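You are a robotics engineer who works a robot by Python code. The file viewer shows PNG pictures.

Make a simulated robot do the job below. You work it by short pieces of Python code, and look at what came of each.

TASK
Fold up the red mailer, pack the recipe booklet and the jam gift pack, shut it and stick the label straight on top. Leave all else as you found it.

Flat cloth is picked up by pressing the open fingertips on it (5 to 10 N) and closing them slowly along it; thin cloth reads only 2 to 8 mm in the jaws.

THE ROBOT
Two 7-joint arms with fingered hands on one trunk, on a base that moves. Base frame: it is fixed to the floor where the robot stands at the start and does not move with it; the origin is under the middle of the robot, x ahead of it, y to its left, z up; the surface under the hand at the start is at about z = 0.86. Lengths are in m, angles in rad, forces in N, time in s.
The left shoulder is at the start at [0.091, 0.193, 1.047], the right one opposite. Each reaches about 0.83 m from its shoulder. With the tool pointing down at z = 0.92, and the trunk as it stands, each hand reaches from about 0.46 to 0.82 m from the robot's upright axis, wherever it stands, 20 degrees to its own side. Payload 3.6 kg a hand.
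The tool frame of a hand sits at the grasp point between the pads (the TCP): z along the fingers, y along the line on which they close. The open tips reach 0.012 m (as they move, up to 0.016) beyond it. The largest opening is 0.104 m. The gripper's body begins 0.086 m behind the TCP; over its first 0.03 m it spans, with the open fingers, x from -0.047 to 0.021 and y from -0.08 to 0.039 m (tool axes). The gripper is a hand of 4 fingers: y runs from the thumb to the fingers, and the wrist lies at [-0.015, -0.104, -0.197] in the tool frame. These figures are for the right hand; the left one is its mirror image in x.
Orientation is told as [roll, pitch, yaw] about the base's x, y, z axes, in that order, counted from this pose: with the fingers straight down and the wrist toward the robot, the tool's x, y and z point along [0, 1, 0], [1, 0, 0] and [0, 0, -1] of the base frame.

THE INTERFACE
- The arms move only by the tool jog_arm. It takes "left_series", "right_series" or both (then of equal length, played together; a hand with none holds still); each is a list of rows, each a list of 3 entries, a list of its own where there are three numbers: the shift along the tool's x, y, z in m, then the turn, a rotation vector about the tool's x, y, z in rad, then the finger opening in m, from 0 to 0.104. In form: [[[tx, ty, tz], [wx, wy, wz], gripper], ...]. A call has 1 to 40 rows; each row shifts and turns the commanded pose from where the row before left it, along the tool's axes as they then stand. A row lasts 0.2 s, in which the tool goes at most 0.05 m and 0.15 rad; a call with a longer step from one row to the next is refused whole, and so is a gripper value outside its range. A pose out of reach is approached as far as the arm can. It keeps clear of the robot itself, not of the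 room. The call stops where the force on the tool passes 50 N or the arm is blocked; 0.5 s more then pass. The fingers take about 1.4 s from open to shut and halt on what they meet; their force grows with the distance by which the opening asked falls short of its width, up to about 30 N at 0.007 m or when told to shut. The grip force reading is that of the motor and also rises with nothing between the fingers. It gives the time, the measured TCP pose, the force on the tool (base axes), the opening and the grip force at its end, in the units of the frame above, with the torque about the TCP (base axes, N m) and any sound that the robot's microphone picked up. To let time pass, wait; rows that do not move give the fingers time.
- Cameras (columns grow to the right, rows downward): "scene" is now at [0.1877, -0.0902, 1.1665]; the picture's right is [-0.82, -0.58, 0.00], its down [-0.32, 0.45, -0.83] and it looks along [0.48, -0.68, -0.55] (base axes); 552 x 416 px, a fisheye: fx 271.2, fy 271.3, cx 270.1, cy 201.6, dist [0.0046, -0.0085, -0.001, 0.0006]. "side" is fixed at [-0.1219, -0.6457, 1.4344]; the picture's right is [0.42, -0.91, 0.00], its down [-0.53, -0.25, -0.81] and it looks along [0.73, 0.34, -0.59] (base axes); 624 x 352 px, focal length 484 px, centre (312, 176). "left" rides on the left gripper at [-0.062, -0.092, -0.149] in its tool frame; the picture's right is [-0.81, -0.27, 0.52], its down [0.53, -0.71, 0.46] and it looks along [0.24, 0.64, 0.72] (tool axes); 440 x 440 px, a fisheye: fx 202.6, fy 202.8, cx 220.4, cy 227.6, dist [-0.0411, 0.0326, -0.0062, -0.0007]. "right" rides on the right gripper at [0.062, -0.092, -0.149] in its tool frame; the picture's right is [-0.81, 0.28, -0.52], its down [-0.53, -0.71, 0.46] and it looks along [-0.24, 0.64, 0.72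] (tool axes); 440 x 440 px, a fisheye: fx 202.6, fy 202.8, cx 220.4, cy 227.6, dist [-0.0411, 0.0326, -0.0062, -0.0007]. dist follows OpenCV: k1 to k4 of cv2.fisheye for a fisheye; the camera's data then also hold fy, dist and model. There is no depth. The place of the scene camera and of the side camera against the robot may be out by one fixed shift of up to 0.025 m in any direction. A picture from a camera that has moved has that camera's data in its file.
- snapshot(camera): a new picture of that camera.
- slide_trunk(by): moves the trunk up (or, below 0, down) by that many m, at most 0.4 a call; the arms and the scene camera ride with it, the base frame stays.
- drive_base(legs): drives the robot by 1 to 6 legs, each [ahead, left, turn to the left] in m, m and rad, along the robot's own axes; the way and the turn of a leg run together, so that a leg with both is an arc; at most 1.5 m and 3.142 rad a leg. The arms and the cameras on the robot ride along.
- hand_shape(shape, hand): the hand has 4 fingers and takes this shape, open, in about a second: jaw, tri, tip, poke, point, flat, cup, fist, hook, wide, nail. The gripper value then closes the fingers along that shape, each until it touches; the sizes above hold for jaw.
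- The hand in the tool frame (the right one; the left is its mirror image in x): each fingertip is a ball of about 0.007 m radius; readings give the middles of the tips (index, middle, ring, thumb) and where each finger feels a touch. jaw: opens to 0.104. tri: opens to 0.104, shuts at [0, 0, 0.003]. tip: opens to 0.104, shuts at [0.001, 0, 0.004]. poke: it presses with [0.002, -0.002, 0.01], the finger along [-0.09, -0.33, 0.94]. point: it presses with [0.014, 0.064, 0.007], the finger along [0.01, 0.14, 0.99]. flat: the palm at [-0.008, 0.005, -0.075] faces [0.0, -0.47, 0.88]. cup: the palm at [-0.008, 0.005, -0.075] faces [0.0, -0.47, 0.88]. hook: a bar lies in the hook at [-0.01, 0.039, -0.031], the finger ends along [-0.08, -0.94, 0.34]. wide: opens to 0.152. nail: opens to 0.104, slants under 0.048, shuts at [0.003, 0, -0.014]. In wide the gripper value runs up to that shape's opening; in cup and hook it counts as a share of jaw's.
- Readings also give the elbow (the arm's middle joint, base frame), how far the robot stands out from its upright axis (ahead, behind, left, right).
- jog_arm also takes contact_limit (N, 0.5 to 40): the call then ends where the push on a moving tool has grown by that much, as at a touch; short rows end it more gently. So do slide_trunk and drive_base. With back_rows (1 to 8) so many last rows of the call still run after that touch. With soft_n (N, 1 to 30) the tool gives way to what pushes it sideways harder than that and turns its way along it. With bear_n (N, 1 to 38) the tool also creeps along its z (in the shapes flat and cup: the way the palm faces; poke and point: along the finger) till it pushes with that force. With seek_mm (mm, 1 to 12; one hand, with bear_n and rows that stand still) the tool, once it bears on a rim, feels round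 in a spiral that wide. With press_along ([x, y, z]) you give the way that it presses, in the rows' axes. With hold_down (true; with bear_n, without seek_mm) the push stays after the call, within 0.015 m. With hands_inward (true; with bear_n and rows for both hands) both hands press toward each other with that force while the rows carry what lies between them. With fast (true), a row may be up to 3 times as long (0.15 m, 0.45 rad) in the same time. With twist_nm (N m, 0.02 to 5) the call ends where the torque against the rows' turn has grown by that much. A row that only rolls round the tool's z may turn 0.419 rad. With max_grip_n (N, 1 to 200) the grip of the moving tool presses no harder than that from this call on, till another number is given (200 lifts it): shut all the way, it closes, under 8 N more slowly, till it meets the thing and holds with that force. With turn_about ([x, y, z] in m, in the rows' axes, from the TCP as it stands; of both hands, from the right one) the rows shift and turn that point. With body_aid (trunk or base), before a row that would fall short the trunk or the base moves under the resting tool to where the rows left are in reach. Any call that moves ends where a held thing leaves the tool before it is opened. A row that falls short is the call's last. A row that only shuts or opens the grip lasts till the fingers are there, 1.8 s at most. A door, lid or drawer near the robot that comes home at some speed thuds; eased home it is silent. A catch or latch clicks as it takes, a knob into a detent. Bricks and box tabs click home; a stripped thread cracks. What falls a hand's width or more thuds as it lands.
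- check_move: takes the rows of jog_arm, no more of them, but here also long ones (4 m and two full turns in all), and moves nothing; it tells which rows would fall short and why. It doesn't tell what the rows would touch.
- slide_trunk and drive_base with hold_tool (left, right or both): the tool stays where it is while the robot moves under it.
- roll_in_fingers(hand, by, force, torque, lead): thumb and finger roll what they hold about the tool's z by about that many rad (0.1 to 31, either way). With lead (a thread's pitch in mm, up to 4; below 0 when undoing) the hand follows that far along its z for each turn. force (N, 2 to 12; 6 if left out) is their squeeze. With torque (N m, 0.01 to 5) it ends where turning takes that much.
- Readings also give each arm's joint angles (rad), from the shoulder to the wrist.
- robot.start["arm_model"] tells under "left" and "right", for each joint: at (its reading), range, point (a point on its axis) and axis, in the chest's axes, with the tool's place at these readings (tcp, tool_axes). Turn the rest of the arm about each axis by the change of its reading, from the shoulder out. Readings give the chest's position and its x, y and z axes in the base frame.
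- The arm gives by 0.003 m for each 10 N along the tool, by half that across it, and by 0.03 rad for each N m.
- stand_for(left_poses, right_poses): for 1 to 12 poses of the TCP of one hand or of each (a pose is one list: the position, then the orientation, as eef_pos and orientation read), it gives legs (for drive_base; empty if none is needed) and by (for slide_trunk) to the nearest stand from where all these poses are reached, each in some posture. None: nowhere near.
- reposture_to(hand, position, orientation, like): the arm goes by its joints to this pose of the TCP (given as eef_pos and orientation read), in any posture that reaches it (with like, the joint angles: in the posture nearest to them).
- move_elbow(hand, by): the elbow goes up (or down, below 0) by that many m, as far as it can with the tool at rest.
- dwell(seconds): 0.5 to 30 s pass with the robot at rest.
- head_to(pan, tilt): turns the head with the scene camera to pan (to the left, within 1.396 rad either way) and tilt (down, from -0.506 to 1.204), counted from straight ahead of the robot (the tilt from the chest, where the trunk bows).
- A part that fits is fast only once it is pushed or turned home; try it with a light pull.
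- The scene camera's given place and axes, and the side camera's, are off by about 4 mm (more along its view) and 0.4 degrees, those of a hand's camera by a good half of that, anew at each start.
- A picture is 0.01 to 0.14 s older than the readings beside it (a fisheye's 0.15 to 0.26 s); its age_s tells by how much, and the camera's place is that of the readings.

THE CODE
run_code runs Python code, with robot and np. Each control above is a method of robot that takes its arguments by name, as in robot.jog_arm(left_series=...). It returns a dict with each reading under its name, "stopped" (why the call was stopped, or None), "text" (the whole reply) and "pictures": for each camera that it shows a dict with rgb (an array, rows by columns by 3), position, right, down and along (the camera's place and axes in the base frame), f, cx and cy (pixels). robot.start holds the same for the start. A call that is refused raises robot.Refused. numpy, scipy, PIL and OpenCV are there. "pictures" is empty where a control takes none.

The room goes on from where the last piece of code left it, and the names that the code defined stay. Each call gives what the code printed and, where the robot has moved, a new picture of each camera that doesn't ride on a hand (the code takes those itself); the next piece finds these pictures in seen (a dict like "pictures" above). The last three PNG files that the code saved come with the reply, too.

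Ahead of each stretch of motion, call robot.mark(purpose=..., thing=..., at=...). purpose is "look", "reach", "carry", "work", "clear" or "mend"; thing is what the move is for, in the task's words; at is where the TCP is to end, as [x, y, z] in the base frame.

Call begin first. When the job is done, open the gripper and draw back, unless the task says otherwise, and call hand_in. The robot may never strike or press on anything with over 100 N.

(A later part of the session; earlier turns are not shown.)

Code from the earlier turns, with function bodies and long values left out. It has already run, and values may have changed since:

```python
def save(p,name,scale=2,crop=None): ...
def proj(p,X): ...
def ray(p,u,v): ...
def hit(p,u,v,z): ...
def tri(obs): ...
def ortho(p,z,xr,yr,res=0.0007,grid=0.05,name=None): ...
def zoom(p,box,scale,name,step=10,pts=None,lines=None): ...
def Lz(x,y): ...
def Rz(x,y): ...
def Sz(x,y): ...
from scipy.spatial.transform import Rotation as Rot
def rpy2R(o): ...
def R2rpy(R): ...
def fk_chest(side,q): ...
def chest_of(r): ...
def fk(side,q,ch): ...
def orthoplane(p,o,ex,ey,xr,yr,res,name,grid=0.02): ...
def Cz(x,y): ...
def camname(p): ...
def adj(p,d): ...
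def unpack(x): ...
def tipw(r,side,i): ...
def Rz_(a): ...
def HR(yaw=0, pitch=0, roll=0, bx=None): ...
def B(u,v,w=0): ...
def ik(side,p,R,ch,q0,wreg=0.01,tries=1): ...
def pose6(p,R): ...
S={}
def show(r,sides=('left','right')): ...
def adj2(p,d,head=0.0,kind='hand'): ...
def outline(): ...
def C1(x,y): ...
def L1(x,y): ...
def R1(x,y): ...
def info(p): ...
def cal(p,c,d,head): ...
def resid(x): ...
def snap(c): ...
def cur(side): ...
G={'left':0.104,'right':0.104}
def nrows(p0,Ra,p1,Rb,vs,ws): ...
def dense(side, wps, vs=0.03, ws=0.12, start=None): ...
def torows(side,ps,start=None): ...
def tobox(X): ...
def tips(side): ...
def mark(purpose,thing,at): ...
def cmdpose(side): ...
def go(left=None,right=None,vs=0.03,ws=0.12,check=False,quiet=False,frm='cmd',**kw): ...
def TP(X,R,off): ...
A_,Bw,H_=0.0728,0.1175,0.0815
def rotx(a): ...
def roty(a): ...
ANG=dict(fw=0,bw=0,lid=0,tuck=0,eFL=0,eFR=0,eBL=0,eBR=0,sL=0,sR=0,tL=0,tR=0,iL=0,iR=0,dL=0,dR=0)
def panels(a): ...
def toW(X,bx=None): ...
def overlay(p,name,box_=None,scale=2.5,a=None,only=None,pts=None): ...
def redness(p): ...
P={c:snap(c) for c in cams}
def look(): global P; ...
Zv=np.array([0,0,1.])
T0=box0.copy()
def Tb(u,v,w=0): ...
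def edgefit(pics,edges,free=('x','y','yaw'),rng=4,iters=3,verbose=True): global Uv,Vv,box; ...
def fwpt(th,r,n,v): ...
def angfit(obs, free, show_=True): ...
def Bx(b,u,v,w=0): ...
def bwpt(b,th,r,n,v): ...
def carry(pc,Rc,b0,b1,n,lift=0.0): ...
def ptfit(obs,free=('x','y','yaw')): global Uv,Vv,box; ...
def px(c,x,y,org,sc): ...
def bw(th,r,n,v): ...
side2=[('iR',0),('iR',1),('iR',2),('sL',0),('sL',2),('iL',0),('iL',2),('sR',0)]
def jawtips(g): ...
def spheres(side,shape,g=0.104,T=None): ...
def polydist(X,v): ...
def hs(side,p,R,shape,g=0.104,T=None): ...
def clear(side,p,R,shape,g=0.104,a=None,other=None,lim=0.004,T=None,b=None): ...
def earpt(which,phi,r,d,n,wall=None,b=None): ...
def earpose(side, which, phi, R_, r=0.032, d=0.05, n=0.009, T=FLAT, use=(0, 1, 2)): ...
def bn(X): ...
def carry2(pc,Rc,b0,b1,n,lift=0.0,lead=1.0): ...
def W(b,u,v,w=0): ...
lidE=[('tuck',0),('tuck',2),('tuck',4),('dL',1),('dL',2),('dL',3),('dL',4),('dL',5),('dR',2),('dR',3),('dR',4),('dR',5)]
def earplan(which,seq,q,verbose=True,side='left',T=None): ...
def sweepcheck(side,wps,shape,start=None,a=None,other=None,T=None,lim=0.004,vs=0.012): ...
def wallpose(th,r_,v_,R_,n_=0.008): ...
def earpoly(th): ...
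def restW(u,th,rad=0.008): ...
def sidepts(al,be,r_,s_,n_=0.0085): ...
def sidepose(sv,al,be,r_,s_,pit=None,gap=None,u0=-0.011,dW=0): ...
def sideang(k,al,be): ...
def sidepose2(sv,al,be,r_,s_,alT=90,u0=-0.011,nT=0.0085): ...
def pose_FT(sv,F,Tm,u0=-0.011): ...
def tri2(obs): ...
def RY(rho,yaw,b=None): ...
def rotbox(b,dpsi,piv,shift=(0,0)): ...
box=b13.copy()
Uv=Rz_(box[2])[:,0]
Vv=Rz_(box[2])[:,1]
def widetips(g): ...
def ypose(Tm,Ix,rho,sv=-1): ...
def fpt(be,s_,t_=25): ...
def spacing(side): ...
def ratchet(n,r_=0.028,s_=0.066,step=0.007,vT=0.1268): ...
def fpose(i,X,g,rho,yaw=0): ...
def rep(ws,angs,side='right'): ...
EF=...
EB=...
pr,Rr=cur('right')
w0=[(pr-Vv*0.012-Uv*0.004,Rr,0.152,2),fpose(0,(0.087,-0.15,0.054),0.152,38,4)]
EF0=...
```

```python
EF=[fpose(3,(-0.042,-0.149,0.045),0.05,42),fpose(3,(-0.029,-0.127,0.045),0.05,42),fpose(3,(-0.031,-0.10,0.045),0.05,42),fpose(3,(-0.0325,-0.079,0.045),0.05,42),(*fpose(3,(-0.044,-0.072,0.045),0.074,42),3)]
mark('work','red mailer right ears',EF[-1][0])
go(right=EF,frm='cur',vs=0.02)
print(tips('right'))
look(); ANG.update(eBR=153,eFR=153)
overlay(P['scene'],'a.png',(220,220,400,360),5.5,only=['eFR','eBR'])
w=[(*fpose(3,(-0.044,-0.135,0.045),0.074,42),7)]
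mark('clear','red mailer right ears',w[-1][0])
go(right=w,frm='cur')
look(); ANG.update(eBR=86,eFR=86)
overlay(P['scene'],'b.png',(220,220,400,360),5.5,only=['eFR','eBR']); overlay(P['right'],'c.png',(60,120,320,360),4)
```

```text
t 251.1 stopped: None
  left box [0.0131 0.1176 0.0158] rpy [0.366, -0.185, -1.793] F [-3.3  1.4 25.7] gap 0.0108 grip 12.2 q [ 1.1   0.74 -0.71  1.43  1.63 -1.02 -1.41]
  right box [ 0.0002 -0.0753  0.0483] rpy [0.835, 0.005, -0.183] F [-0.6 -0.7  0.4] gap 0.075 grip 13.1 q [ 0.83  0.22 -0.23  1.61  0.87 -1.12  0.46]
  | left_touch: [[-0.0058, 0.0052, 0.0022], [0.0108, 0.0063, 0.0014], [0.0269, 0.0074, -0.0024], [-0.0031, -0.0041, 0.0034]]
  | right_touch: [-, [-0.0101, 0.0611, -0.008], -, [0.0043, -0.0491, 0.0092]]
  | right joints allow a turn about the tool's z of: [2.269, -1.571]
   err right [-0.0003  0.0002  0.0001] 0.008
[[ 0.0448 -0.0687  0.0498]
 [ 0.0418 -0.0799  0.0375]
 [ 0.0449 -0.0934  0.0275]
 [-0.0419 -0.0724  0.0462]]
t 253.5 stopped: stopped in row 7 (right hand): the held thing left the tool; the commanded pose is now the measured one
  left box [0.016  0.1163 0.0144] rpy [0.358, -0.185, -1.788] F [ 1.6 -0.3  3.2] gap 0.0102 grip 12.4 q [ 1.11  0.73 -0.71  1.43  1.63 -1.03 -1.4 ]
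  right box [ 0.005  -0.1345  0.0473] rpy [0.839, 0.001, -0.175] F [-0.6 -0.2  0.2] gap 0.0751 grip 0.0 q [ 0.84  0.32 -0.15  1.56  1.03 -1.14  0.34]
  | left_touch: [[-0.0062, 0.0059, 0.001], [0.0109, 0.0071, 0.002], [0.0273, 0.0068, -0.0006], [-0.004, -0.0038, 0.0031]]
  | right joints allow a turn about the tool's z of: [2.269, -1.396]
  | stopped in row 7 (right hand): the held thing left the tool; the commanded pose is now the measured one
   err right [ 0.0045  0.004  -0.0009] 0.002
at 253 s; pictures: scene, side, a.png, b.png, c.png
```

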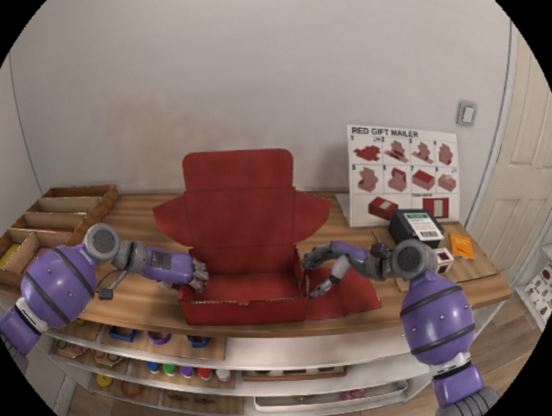

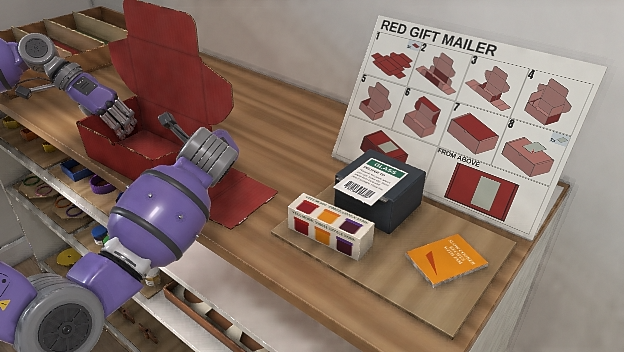

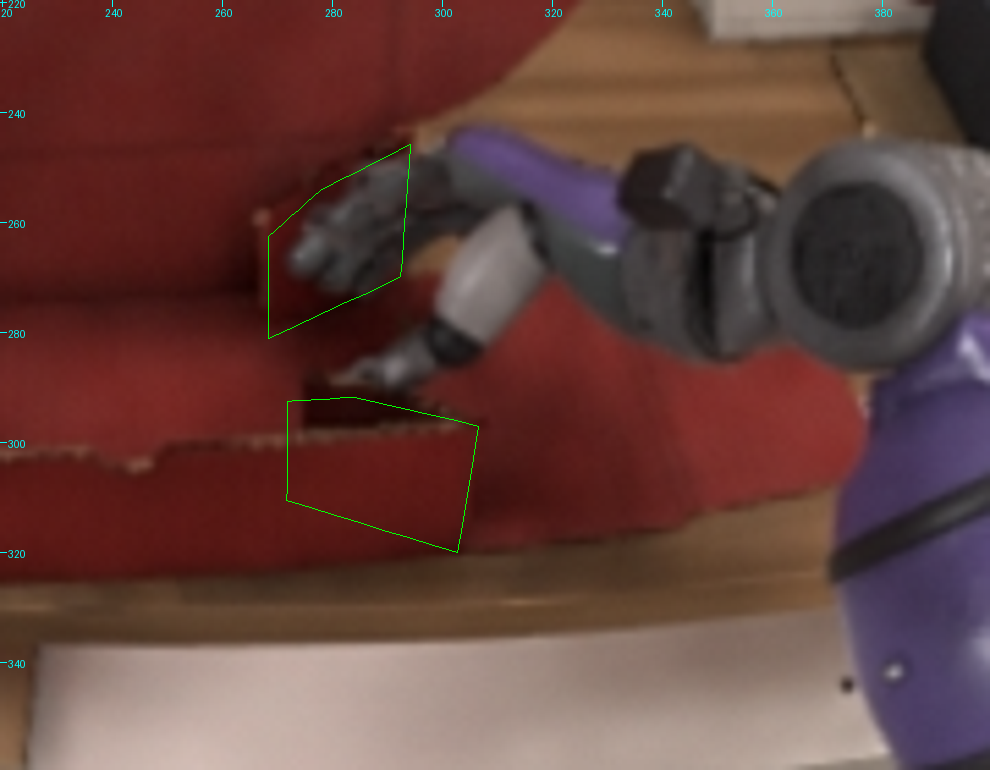

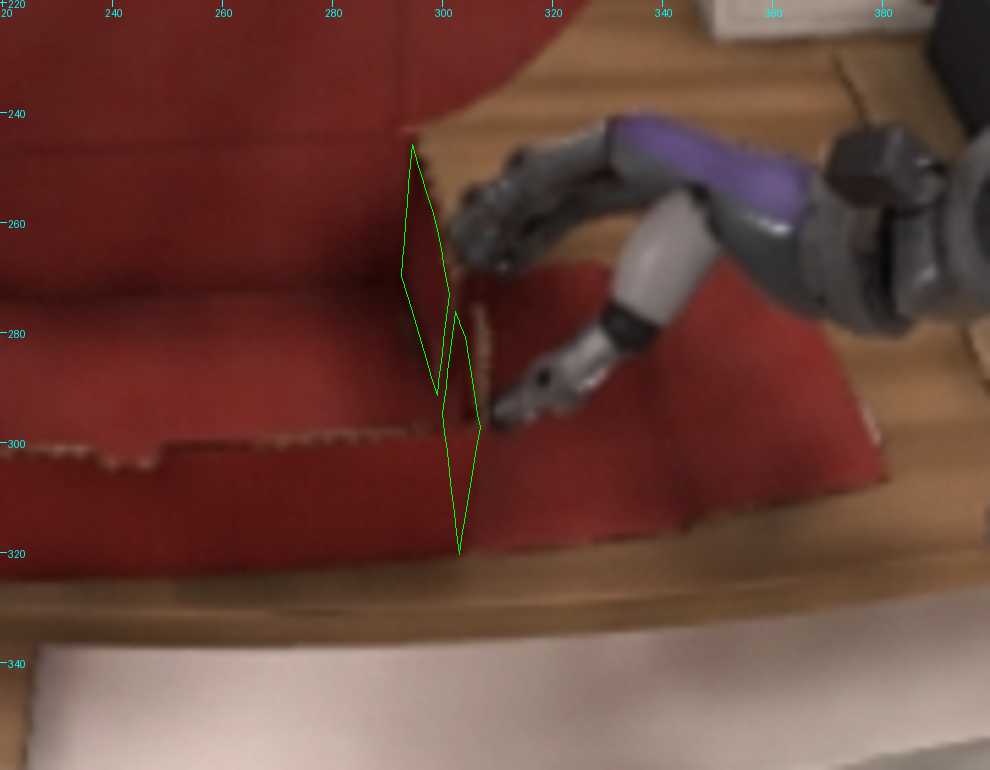

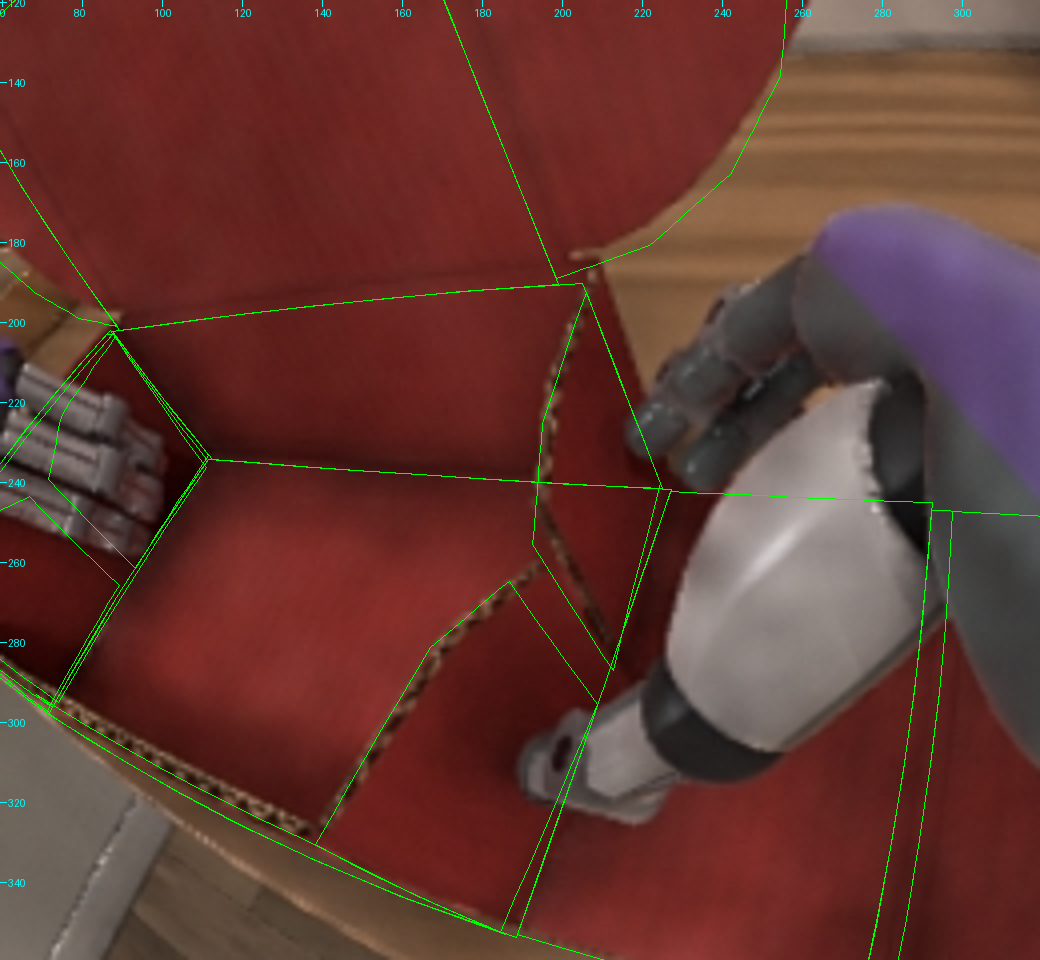

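```python
edgefit([P['scene'],P['side']],side2[:3]+[('sR',0),('sR',2)]+lidE,('x','y','yaw','bw'),rng=6)
ANG.update(eBR=80,eFR=80)
def mkbox(u,v,psi): c=Tb(u,v); return np.array([c[0],c[1],T0[2]+np.radians(psi),box[3]])
bm=mkbox(-0.085,0.04,-30)
pl,Rl=cur('left'); wl=carry2(pl,Rl,box,bm,12,lift=0.002)
ch=chest_of(S['r']); q=np.array(S['r']['left_joint angles'])
for w in wl[2::3]:
    q,e,ea,mg,pts=ik('left',w[0],w[1],ch,q); print('carry e%.3f a%.2f mg%.2f'%(e,ea,mg),q.round(2))
go(left=wl,check=True,frm='cur')
for yaw,pit,roll in ((-90,-3,10),(-80,-3,10),(-70,-3,10),(-60,-3,5)):
    R_=HR(yaw,pit,roll,bm); p_=TP(Bx(bm,0.01,0.045,0.007),R_,[-0.006,0.059,0.004]); q2,e,ea,mg,pts=ik('left',p_,R_,ch,q)
    print(yaw,'hold e%.3f a%.2f mg%.2f'%(e,ea,mg),q2.round(2),clear('left',p_,R_,'jaw',0.104,b=bm))
def fpt2(al,be,s_,t_=None,n_=0.0085):
    t_=min(be/2,25) if t_ is None else t_
    e=lambda a:np.array([np.cos(np.radians(a)),np.sin(np.radians(a))])
    return np.array([Bw,-0.001])+0.083*e(al)+0.0065*e(al+t_)+s_*e(al+be)+n_*e(al+be-90)
def spose(sv,F,pit,gap,b,u0=-0.011):
    R_=HR(-90*sv,pit,0,b); return (TP(Bx(b,u0,sv*F[0],F[1]),R_,[0,gap/2+0.0075,0.004]),R_,gap)
def rsweep(b):
    out=[];angs=[]
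    for al,be,s_,pit,dW in [(0,0,0.05,72,-0.04),(8,3,0.052,72,-0.014),(22,7,0.055,72,0),(40,13,0.058,73,0),(58,19,0.062,73,0),(74,24,0.066,70,0),(88,29,0.069,62,0)]:
        out.append(spose(-1,fpt2(al,be,s_)+[0,dW],pit,0.085,b)); angs.append((al,be))
    for be,s_,r_,off in [(45,0.070,0.068,0.014),(62,0.068,0.062,0.011),(80,0.063,0.058,0.009),(98,0.057,0.054,0.008),(114,0.052,0.05,0.008),(130,0.052,0.045,0.008),(146,0.054,0.038,0.007)]:
        F=fpt2(90,be,s_); d=F-np.array([0.127+off,r_]); out.append(spose(-1,F,np.degrees(np.arctan2(d[1],-d[0])),float(round(np.linalg.norm(d)-0.015,4)),b)); angs.append((90,be))
    return out,angs
RS,RA=rsweep(bm); q=np.array(S['r']['right_joint angles'])
for (p_,R_,g_),(al,be) in zip(RS,RA):
    q,e,ea,mg,pts=ik('right',p_,R_,ch,q); t_=min(be/2,25)
    print(al,be,g_,'e%.3f mg%.2f'%(e,mg),q.round(2),bn(pts[5]).round(2),clear('right',p_,R_,'jaw',g_,a=dict(sR=al,tR=t_,iR=be-t_,eFR=90,eBR=90),b=bm,lim=0.003))
```

```text
fit {'x': 2.0, 'y': -1.0, 'yaw': -0.8, 'bw': 88.7} n 244 med 0.49 bench [-0.0865  0.0412] yaw 3.6
carry e0.000 a0.00 mg0.85 [ 1.19  0.65 -0.71  1.26  1.69 -1.16 -1.58]
carry e0.000 a0.00 mg0.67 [ 1.35  0.53 -0.76  0.93  1.76 -1.34 -1.84]
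carry e0.000 a0.00 mg0.26 [ 1.6   0.28 -0.84  0.3   1.77 -1.54 -2.24]
carry e0.012 a0.07 mg0.17 [ 1.65  0.22 -0.88  0.2   1.76 -1.56 -2.36]
12 rows: left hand would fall short: row 10, 11, 12 (row 10: the arm is stretched; short by 0.006 m and 0.035 rad; the last pose is in reach with the trunk moved by -0.05 m; with body_aid the robot looks for a place from which the rows are in reach)
left 
-90 hold e0.005 a0.03 mg0.17 [ 1.71  0.12 -1.02  0.21  1.61 -1.53 -2.15] base:index -2; sL:thumbB 2; tL:thumbB 2; BENCH:index 1
-80 hold e0.000 a0.00 mg0.57 [ 1.62  0.32 -1.08  0.61  1.69 -1.42 -1.81] base:index -2; sL:thumbB -1; tL:thumbB -1; iL:thumbB 4; BENCH:index 1
-70 hold e0.000 a0.00 mg0.70 [ 1.52  0.45 -1.03  0.91  1.62 -1.31 -1.52] base:index -2; eFL:thumbB -1; sL:thumbB -7; tL:thumbB -7; iL:thumbB -2; BENCH:index 1
-60 hold e0.000 a0.00 mg0.72 [ 1.5   0.48 -1.03  0.99  1.58 -1.29 -1.28] base:index -2; eFL:thumbB -4; sL:thumbB -10; tL:thumbB -10; iL:thumbB -6; BENCH:index 1
0 0 0.085 e0.000 mg0.25 [ 0.61  0.27  0.28  0.63  2.11 -1.76 -2.21] [-0.33 -0.39 -0.13] 
8 3 0.085 e0.000 mg0.39 [ 0.44  0.27  0.29  1.04  2.19 -1.61 -1.99] [-0.33 -0.39 -0.09] iR:ring 2
22 7 0.085 e0.000 mg0.49 [ 0.37  0.24  0.34  1.33  2.17 -1.51 -1.8 ] [-0.33 -0.39 -0.03] iR:ring -0
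40 13 0.085 e0.000 mg0.59 [ 0.37  0.19  0.34  1.52  2.13 -1.42 -1.66] [-0.31 -0.36  0.01] iR:index 0
58 19 0.085 e0.000 mg0.55 [ 0.4   0.15  0.28  1.65  2.06 -1.3  -1.56] [-0.29 -0.33  0.05] iR:middle -0
74 24 0.085 e0.000 mg0.55 [ 0.44  0.15  0.17  1.72  1.96 -1.17 -1.47] [-0.27 -0.29  0.08] iR:index -0
88 29 0.085 e0.000 mg0.61 [ 0.51  0.21  0.04  1.79  1.78 -1.02 -1.3 ] [-0.25 -0.26  0.11] iR:index -1
90 45 0.0876 e0.000 mg0.63 [ 0.59  0.31 -0.09  1.89  1.47 -1.   -0.95] [-0.24 -0.24  0.17] iR:index -1
90 62 0.0877 e0.000 mg0.62 [ 0.66  0.36 -0.18  1.9   1.33 -1.02 -0.79] [-0.24 -0.23  0.18] iR:index -1
90 80 0.0805 e0.000 mg0.62 [ 0.74  0.4  -0.28  1.9   1.2  -1.07 -0.63] [-0.23 -0.21  0.2 ] iR:index -1
90 98 0.0701 e0.000 mg0.63 [ 0.82  0.44 -0.37  1.88  1.13 -1.12 -0.52] [-0.22 -0.2   0.21] iR:middle -1
90 114 0.0603 e0.000 mg0.64 [ 0.87  0.48 -0.45  1.87  1.1  -1.14 -0.45] [-0.21 -0.19  0.22] iR:index -1
90 130 0.0525 e0.000 mg0.66 [ 0.94  0.51 -0.54  1.85  1.07 -1.17 -0.38] [-0.21 -0.18  0.22] iR:middle -1
90 146 0.0423 e0.000 mg0.68 [ 0.99  0.54 -0.62  1.84  1.06 -1.18 -0.33] [-0.2  -0.17  0.22] iR:middle -1
at 253 s; pictures: scene, side
```

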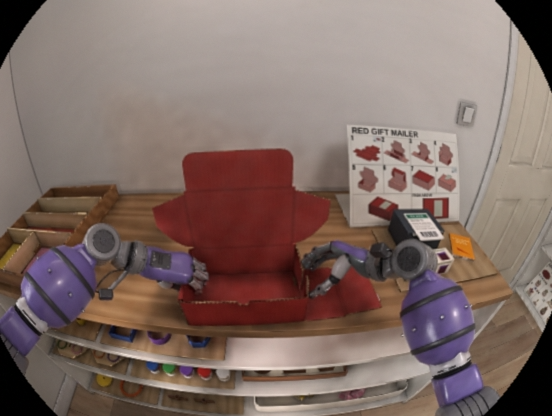

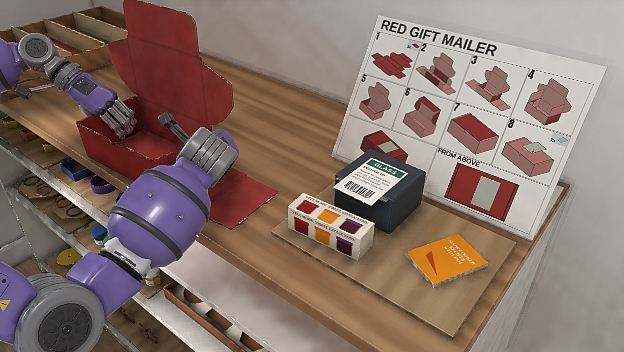

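```python
bm=mkbox(-0.102,0.045,-26)
wl=carry2(pl,Rl,box,bm,11,lift=0.002); q=np.array(S['r']['left_joint angles'])
for w in wl[1::3]:
    q,e,ea,mg,pts=ik('left',w[0],w[1],ch,q); print('carry e%.3f a%.2f mg%.2f'%(e,ea,mg),q.round(2))
go(left=wl,check=True,frm='cur')
for yaw,pit,roll,v in ((-90,-3,10,0.048),(-85,-3,10,0.05),(-80,-3,10,0.054)):
    R_=HR(yaw,pit,roll,bm); p_=TP(Bx(bm,0.01,v,0.007),R_,[-0.006,0.059,0.004]); q2,e,ea,mg,pts=ik('left',p_,R_,ch,q)
    print(yaw,'hold e%.3f a%.2f mg%.2f'%(e,ea,mg),q2.round(2),clear('left',p_,R_,'jaw',0.104,b=bm,lim=0.01))
RS,RA=rsweep(bm); q=np.array(S['r']['right_joint angles'])
for (p_,R_,g_),(al,be) in list(zip(RS,RA))[:6]:
    q,e,ea,mg,pts=ik('right',p_,R_,ch,q); t_=min(be/2,25)
    print(al,be,g_,'e%.3f mg%.2f'%(e,mg),q.round(2),bn(pts[5]).round(2),clear('right',p_,R_,'jaw',g_,a=dict(sR=al,tR=t_,iR=be-t_,eFR=90,eBR=90),b=bm,lim=0.015))
```

```text
carry e0.000 a0.00 mg0.90 [ 1.15  0.69 -0.7   1.35  1.66 -1.11 -1.5 ]
carry e0.000 a0.00 mg0.74 [ 1.26  0.6  -0.73  1.12  1.73 -1.27 -1.72]
carry e0.000 a0.00 mg0.58 [ 1.42  0.48 -0.82  0.8   1.8  -1.42 -1.97]
carry e0.000 a0.00 mg0.38 [ 1.57  0.33 -0.91  0.41  1.84 -1.55 -2.22]
11 rows: every row is in reach
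left 
-90 hold e0.000 a0.00 mg0.55 [ 1.63  0.35 -1.15  0.65  1.76 -1.46 -1.89] base:index -2; sL:thumbB 4; tL:thumbB 4; iL:thumbB 8; BENCH:index 1
-85 hold e0.000 a0.00 mg0.60 [ 1.59  0.42 -1.12  0.79  1.73 -1.4  -1.75] base:index -2; sL:thumbB 4; tL:thumbB 4; iL:thumbB 8; BENCH:index 1
-80 hold e0.000 a0.00 mg0.65 [ 1.55  0.48 -1.09  0.9   1.7  -1.35 -1.64] base:index -2; sL:thumbB 5; tL:thumbB 5; iL:thumbB 9; BENCH:index 1
0 0 0.085 e0.000 mg0.16 [ 0.72  0.33  0.19  0.43  2.11 -1.84 -2.27] [-0.32 -0.4  -0.13] 
8 3 0.085 e0.000 mg0.34 [ 0.5   0.33  0.21  0.95  2.23 -1.67 -2.  ] [-0.32 -0.4  -0.09] iR:ring 2
22 7 0.085 e0.000 mg0.44 [ 0.41  0.3   0.28  1.26  2.21 -1.56 -1.8 ] [-0.31 -0.4  -0.03] iR:ring -0
40 13 0.085 e0.000 mg0.53 [ 0.4   0.25  0.31  1.46  2.17 -1.47 -1.66] [-0.3  -0.37  0.01] iR:index 0
58 19 0.085 e0.000 mg0.59 [ 0.43  0.19  0.27  1.6   2.09 -1.36 -1.55] [-0.28 -0.34  0.05] iR:index -0
74 24 0.085 e0.000 mg0.57 [ 0.47  0.17  0.17  1.69  1.98 -1.24 -1.46] [-0.27 -0.3   0.08] iR:middle -0
at 253 s; pictures: scene, side
```

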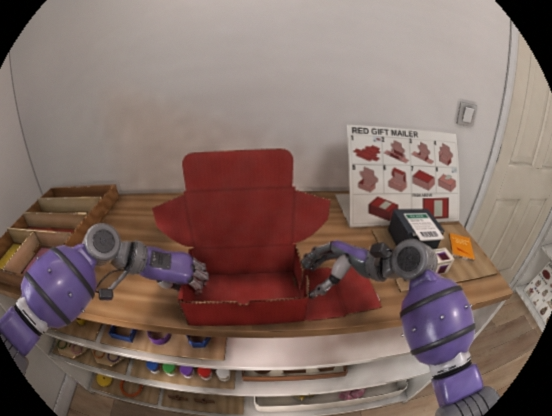

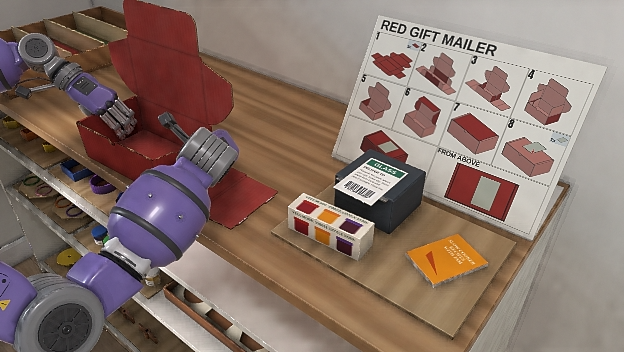

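```python
pr,Rr=cur('right')
def slerp(Ra,Rb,t): return Ra@Rot.from_rotvec(Rot.from_matrix(Ra.T@Rb).as_rotvec()*t).as_matrix()
Rst=HR(90,62,0,bm); pst=Bx(bm,-0.011,-0.335,0.0)
wr=[(pr-Vv*0.06+Zv*0.02-Uv*0.02,slerp(Rr,Rst,0.1),0.085,3),(Tb(-0.175,-0.225,0.075),slerp(Rr,Rst,0.5),0.085,5),(Tb(-0.24,-0.255,0.04),slerp(Rr,Rst,0.85),0.085,4),(pst,Rst,0.085,3)]
wl2=[(pl,Rl,0.0,2)]+wl
D=dense('right',wr,0.03,0.12,(pr,Rr)); bs=[box,box]+S['bs']+[bm]*5
for i,(p_,R_,g_) in enumerate(D):
    s=clear('right',p_,R_,'jaw',g_,b=bs[i],lim=0.012)
    if s: print(i,s)
go(right=wr,left=wl2,check=True,frm='cur')
```

```text
15 rows: every row is in reach
left
at 253 s; pictures: scene, side
```

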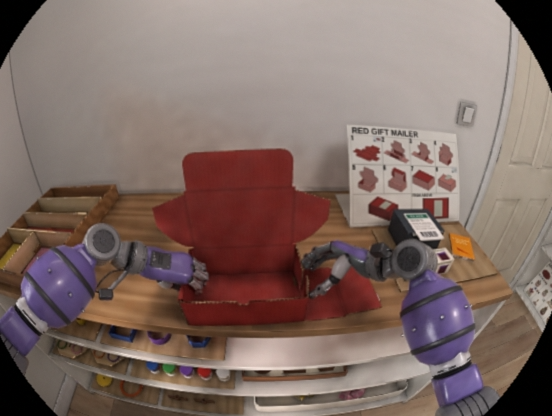

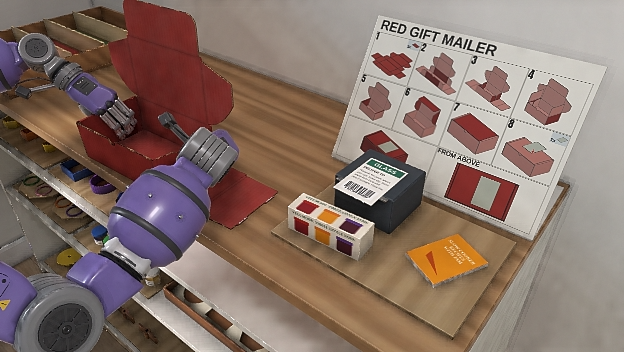

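```python
mark('carry','red mailer',wl[-1][0])
go(right=wr,left=wl2,frm='cur',max_grip_n=20)
box=bm.copy(); Uv=Rz_(box[2])[:,0]; Vv=Rz_(box[2])[:,1]
r=robot.hand_shape(shape='jaw',hand='right'); S['r']=r; G['right']=0.104
look(); overlay(P['scene'],'a.png',(130,130,420,416),3.5); overlay(P['side'],'b.png',(0,0,360,300),3)
```

```text
t 257.6 stopped: None
  left box [0.0518 0.1016 0.0148] rpy [0.357, -0.175, -2.306] F [-0.7  0.5  2.5] gap 0.0081 grip 19.7 q [ 1.55  0.32 -0.79  0.44  1.72 -1.57 -2.21]
  right box [-0.1919 -0.2817  0.0004] rpy [0.005, -1.083, 0.866] F [0.2 0.1 1. ] gap 0.0864 grip 0.0 q [ 0.36  0.34  0.48  1.33  2.05 -1.66 -1.67]
  | left_touch: [[-0.005, 0.0059, 0.0023], [0.0105, 0.0053, 0.0016], [0.0274, 0.0044, -0.0016], [-0.004, -0.0024, 0.0032]]
  | left joints allow a turn about the tool's z of: [0.0, -1.396]
  | right joints allow a turn about the tool's z of: [4.189, -1.571]
   err left [-0.0021  0.0015  0.0004] 0.01
   err right [-0.0016 -0.0005  0.0004] 0.003
at 259 s; pictures: scene, side, a.png, b.png
```

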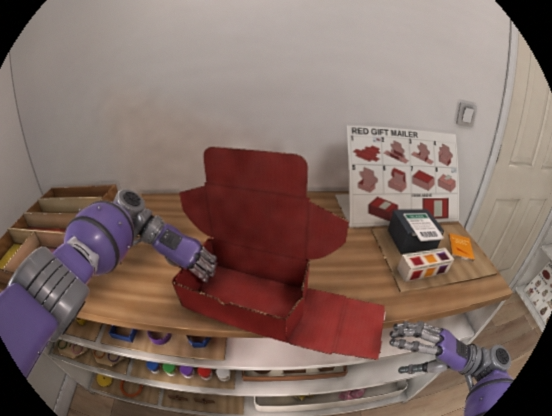

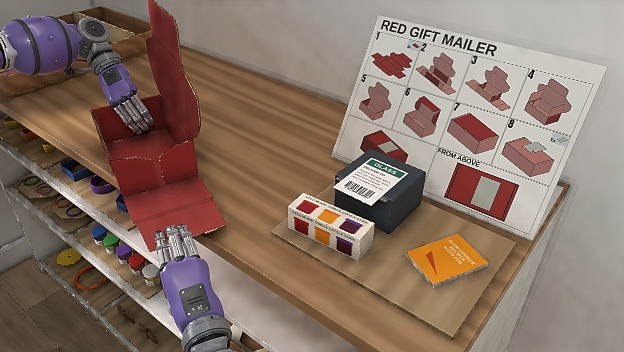

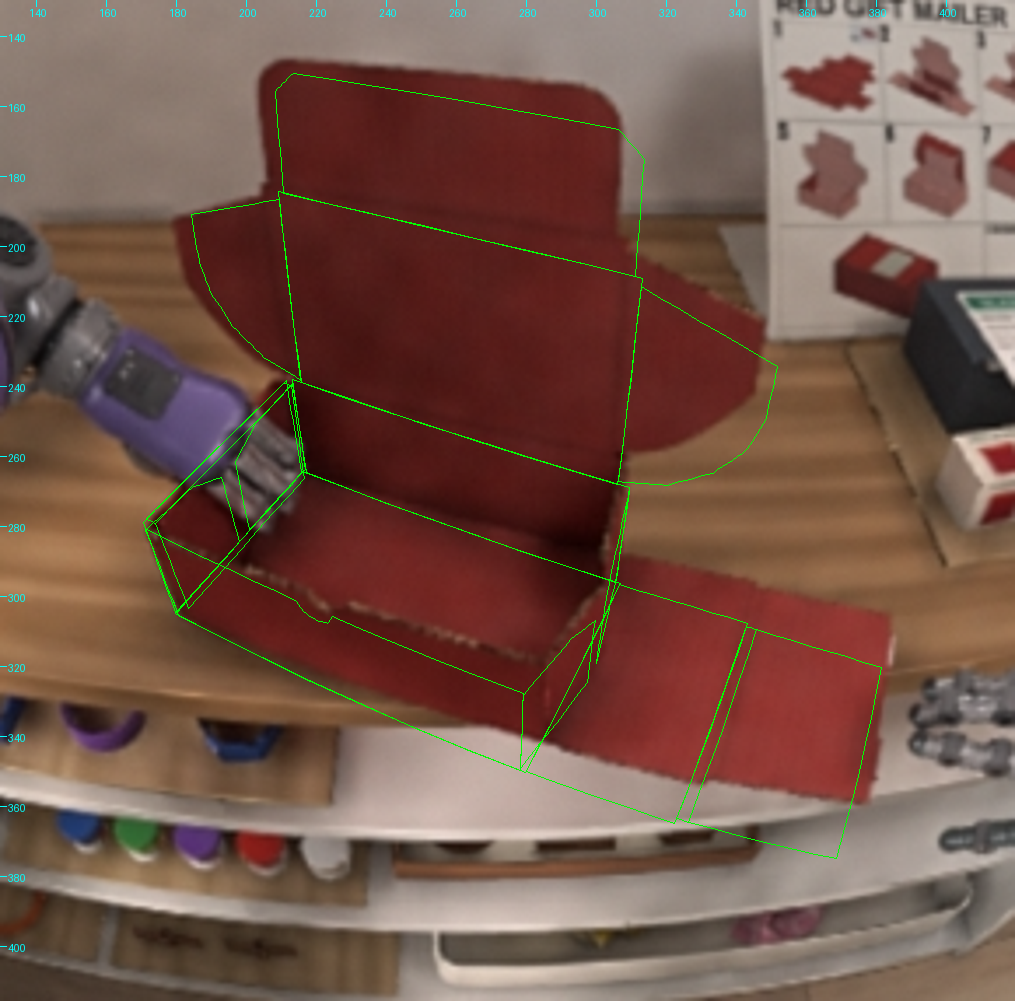

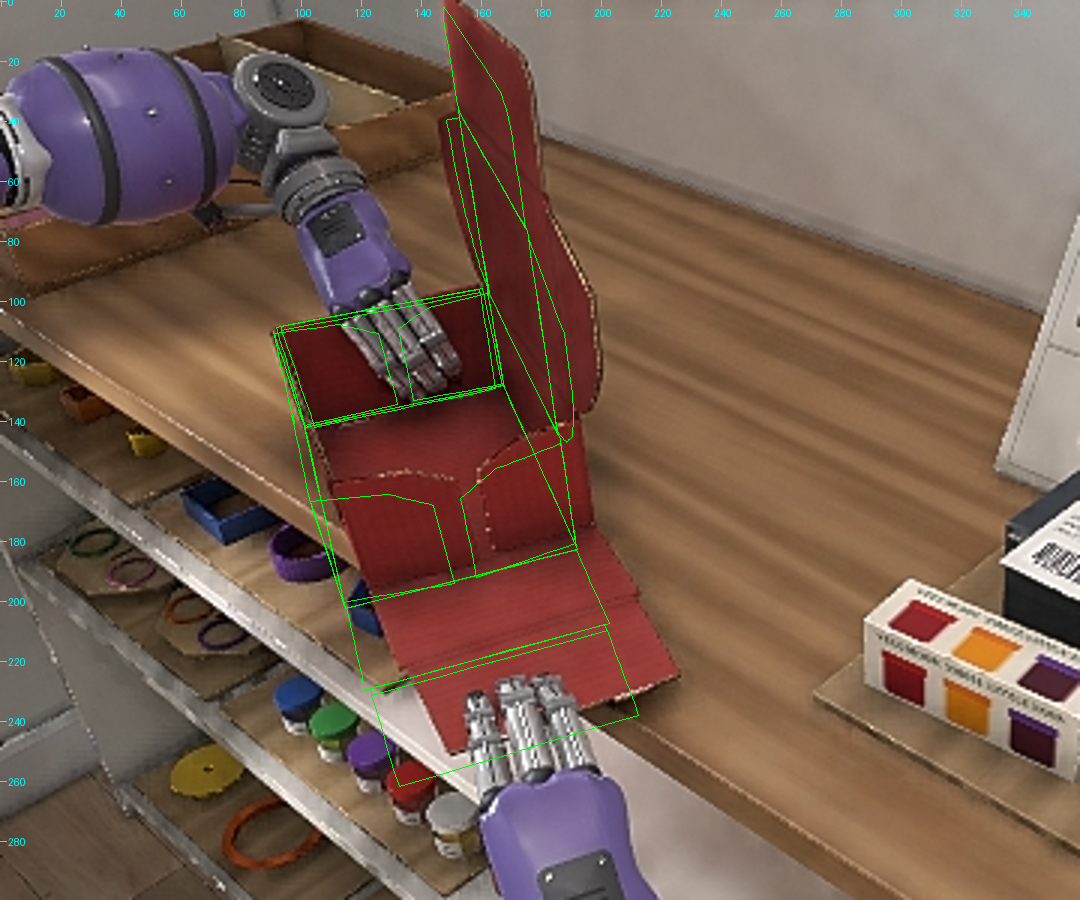

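```python
sc=P['scene']; sd=P['side']; o=(130,130)
obs=[(sc,'iR',1,*px(0,870,803,o,3.5)),(sc,'iR',2,*px(0,893,612,o,3.5)),(sd,'iR',1,*px(0,448,755,(0,0),3)),(sd,'iR',2,*px(0,680,675,(0,0),3)),(sc,'sL',0,*px(0,177,612,o,3.5))]
ptfit(obs,('x','y','yaw'))
rE=[('iR',0),('iR',1),('iR',2),('sR',0),('sR',2)]
edgefit([sc,sd],rE+lidE,('x','y','yaw','bw'))
for u in (-0.066,-0.03,0,0.02): print(u,[bn(B(u,v))[0].round(3) for v in (-0.2,-0.25,-0.288)])
print(tips('left'))
overlay(sc,'a.png',(130,130,420,416),3.5); overlay(P['right'],'c.png',(60,60,400,360),3)
```

```text
{} res [-7.   0.6 -6.9  2.7  4.4  3.1  2.5  2.9 -0.6 -0.2] bench [-0.09    0.0474] yaw -21.3
fit {'x': -1.2, 'y': -2.4, 'yaw': -0.1, 'bw': 89.3} n 249 med 0.6 bench [-0.0905  0.0449] yaw -21.4
-0.066 [np.float64(-0.225), np.float64(-0.243), np.float64(-0.257)]
-0.03 [np.float64(-0.191), np.float64(-0.21), np.float64(-0.224)]
0 [np.float64(-0.164), np.float64(-0.182), np.float64(-0.196)]
0.02 [np.float64(-0.145), np.float64(-0.163), np.float64(-0.177)]
[[0.0033 0.1016 0.0116]
 [0.0196 0.0999 0.0178]
 [0.0325 0.1006 0.0273]
 [0.0076 0.12   0.0101]]
at 259 s; pictures: a.png, c.png
```

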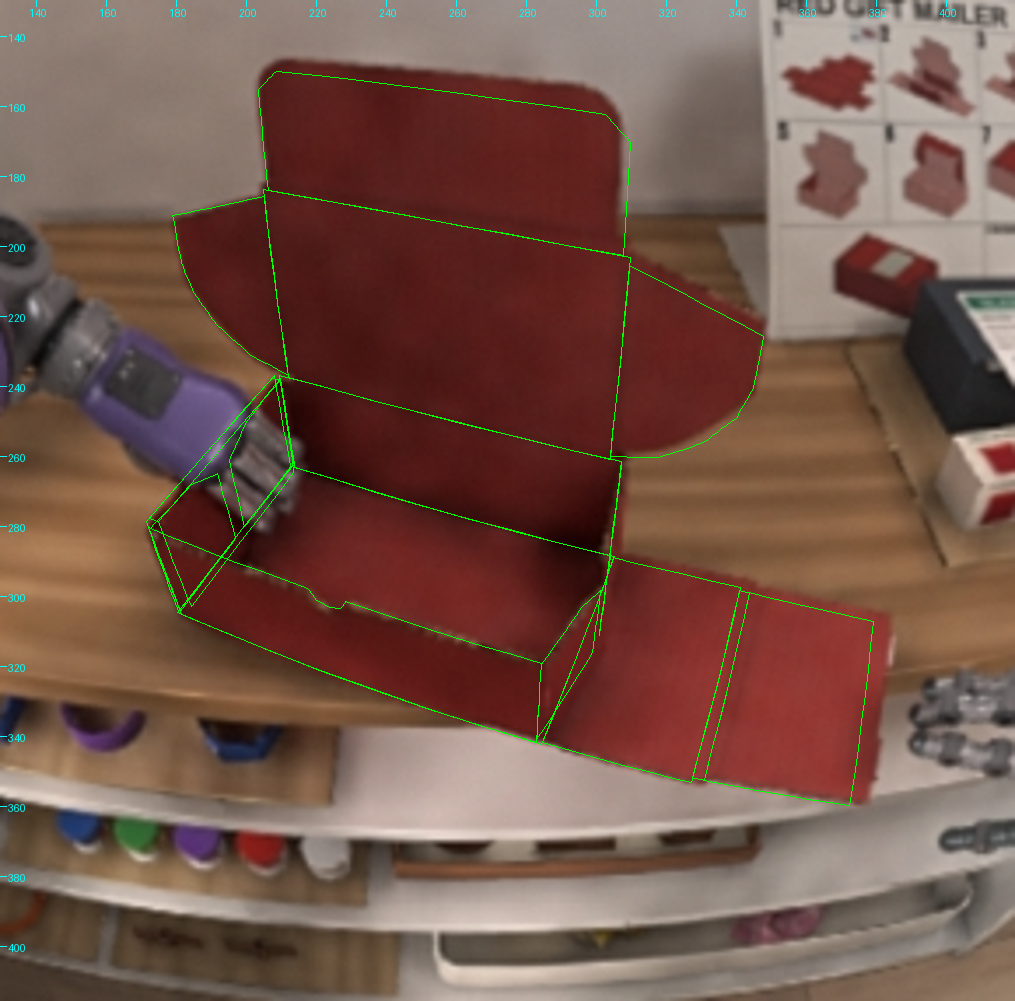

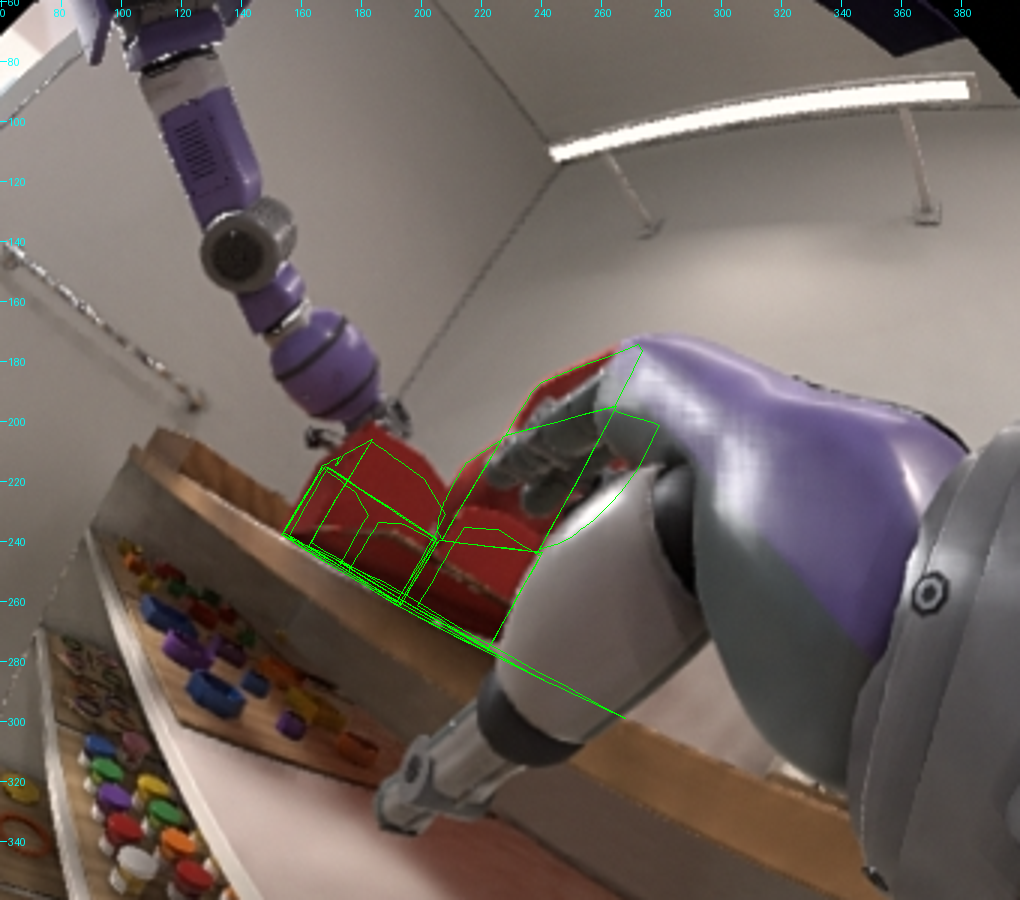

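```python
import inspect
look()
print(box)
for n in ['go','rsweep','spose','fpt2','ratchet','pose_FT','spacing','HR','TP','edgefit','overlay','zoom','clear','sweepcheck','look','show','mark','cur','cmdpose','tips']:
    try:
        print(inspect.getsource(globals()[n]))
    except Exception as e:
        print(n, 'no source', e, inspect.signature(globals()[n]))
from PIL import Image
Image.fromarray(P['scene']['rgb']).resize((1104,832),Image.LANCZOS).save('a.png')
Image.fromarray(P['side']['rgb']).resize((1248,704),Image.LANCZOS).save('b.png')
Image.fromarray(P['right']['rgb']).resize((880,880),Image.LANCZOS).save('c.png')
```

```text
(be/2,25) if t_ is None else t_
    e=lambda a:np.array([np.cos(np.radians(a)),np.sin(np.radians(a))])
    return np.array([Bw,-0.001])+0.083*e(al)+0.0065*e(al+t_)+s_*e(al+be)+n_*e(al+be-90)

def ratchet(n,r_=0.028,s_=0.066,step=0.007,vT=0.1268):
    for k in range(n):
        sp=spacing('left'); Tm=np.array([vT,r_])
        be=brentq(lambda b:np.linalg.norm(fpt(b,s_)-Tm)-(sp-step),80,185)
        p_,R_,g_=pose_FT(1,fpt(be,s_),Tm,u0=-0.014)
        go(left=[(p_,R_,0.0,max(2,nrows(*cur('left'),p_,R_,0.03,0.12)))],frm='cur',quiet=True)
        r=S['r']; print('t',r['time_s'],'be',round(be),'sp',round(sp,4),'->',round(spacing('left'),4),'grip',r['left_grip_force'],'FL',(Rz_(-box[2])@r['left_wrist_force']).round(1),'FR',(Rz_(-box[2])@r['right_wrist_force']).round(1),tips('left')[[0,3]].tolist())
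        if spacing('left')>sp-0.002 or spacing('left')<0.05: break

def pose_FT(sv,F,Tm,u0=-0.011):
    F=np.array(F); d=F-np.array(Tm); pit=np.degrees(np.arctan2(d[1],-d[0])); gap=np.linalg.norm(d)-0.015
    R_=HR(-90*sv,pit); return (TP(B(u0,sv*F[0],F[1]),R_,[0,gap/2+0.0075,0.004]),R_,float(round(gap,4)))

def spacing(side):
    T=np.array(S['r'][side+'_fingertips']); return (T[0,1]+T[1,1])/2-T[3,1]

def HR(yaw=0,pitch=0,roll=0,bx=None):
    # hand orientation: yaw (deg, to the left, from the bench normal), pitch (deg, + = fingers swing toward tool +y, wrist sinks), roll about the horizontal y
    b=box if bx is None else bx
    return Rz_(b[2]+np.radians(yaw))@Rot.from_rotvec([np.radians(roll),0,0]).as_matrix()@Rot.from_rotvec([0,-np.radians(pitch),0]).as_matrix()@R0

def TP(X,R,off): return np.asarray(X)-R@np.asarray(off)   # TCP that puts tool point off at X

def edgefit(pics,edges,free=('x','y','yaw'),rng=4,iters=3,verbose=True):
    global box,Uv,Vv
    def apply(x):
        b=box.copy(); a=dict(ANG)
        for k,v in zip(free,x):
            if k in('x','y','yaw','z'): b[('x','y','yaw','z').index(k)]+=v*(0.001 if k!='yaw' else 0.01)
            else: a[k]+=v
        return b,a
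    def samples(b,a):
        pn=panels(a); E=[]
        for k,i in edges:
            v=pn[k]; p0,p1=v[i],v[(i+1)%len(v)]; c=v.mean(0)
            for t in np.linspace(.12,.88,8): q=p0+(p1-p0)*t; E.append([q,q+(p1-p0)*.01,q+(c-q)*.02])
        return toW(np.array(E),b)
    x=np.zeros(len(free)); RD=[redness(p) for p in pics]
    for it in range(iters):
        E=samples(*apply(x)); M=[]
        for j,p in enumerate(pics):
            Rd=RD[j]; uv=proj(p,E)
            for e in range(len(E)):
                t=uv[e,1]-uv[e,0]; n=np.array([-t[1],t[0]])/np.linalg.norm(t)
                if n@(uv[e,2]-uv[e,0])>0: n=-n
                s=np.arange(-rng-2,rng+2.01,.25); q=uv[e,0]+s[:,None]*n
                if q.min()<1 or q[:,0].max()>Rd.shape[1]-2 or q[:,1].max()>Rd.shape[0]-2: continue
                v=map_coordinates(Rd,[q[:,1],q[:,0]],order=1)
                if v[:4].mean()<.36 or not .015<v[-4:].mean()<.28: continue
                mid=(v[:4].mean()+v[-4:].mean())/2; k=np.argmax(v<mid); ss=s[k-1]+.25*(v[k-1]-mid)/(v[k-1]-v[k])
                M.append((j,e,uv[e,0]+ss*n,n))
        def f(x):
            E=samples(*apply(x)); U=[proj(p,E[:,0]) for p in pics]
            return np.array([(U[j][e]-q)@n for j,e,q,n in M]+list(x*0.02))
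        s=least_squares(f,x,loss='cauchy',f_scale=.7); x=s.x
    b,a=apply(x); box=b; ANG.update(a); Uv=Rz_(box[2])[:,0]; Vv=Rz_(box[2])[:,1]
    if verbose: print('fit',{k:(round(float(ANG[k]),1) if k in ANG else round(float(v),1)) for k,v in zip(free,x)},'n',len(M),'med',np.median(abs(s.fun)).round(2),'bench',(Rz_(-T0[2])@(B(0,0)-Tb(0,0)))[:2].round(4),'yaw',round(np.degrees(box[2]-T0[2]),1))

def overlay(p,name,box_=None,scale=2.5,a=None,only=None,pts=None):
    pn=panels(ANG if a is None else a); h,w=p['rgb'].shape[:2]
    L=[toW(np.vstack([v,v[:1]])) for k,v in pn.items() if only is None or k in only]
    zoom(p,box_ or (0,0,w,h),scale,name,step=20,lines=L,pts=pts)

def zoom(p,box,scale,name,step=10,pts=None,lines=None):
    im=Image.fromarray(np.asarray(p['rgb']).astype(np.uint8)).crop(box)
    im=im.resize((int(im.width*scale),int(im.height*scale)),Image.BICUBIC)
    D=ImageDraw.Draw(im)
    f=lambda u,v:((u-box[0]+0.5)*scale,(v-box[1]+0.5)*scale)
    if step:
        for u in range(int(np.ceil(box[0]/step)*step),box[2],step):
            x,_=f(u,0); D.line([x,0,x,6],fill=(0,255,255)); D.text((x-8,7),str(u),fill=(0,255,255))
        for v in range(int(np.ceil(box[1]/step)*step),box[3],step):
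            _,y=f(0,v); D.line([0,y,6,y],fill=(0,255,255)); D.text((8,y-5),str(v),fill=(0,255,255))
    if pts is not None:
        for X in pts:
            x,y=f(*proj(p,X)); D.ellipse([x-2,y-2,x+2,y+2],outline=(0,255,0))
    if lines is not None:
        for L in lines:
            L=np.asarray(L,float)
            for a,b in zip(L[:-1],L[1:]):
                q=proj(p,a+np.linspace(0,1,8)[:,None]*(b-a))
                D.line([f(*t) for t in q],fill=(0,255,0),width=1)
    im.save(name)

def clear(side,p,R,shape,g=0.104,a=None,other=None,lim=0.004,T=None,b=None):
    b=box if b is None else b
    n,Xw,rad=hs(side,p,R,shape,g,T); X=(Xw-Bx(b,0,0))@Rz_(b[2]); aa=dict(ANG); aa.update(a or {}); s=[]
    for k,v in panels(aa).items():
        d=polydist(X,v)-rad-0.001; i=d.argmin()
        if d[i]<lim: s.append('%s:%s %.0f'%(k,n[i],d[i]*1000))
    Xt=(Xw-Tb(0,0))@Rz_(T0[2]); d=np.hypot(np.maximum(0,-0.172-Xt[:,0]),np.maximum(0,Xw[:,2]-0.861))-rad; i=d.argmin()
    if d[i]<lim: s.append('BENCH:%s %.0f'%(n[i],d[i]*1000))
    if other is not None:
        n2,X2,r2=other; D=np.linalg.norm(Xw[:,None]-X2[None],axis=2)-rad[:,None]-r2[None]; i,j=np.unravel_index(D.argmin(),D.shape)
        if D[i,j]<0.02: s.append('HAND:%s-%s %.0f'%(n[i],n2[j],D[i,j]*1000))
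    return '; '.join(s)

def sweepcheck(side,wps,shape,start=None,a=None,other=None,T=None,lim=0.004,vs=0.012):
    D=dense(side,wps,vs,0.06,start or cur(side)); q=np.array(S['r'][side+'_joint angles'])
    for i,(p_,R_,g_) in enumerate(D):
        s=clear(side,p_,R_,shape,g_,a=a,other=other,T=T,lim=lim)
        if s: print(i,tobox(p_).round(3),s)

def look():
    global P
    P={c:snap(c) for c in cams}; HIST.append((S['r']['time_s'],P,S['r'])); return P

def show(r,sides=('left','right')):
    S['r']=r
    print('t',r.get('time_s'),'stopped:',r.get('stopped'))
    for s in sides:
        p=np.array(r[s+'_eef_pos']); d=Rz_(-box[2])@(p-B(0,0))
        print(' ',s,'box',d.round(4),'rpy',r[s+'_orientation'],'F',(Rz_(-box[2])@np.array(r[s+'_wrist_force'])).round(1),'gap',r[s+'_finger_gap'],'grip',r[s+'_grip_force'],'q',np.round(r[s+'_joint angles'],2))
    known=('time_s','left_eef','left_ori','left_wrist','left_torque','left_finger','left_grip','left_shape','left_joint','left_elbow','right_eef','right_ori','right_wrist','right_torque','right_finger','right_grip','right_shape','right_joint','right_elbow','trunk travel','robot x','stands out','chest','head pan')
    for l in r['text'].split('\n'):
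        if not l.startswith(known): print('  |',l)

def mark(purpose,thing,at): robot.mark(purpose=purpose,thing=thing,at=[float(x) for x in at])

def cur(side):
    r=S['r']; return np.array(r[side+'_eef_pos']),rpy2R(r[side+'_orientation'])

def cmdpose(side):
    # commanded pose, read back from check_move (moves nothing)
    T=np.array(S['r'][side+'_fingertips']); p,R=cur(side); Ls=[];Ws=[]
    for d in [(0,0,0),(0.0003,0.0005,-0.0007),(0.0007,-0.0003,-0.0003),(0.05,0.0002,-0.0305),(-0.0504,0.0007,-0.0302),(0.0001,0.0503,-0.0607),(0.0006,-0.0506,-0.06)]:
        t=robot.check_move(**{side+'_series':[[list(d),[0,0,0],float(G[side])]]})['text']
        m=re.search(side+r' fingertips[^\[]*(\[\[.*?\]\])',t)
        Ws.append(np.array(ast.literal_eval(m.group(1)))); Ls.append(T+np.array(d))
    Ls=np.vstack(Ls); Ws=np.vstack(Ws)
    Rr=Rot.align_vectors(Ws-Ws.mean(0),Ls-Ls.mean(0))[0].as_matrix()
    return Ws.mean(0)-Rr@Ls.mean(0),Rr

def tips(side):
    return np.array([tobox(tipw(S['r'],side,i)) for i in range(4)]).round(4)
at 261 s; pictures: a.png, b.png, c.png
```

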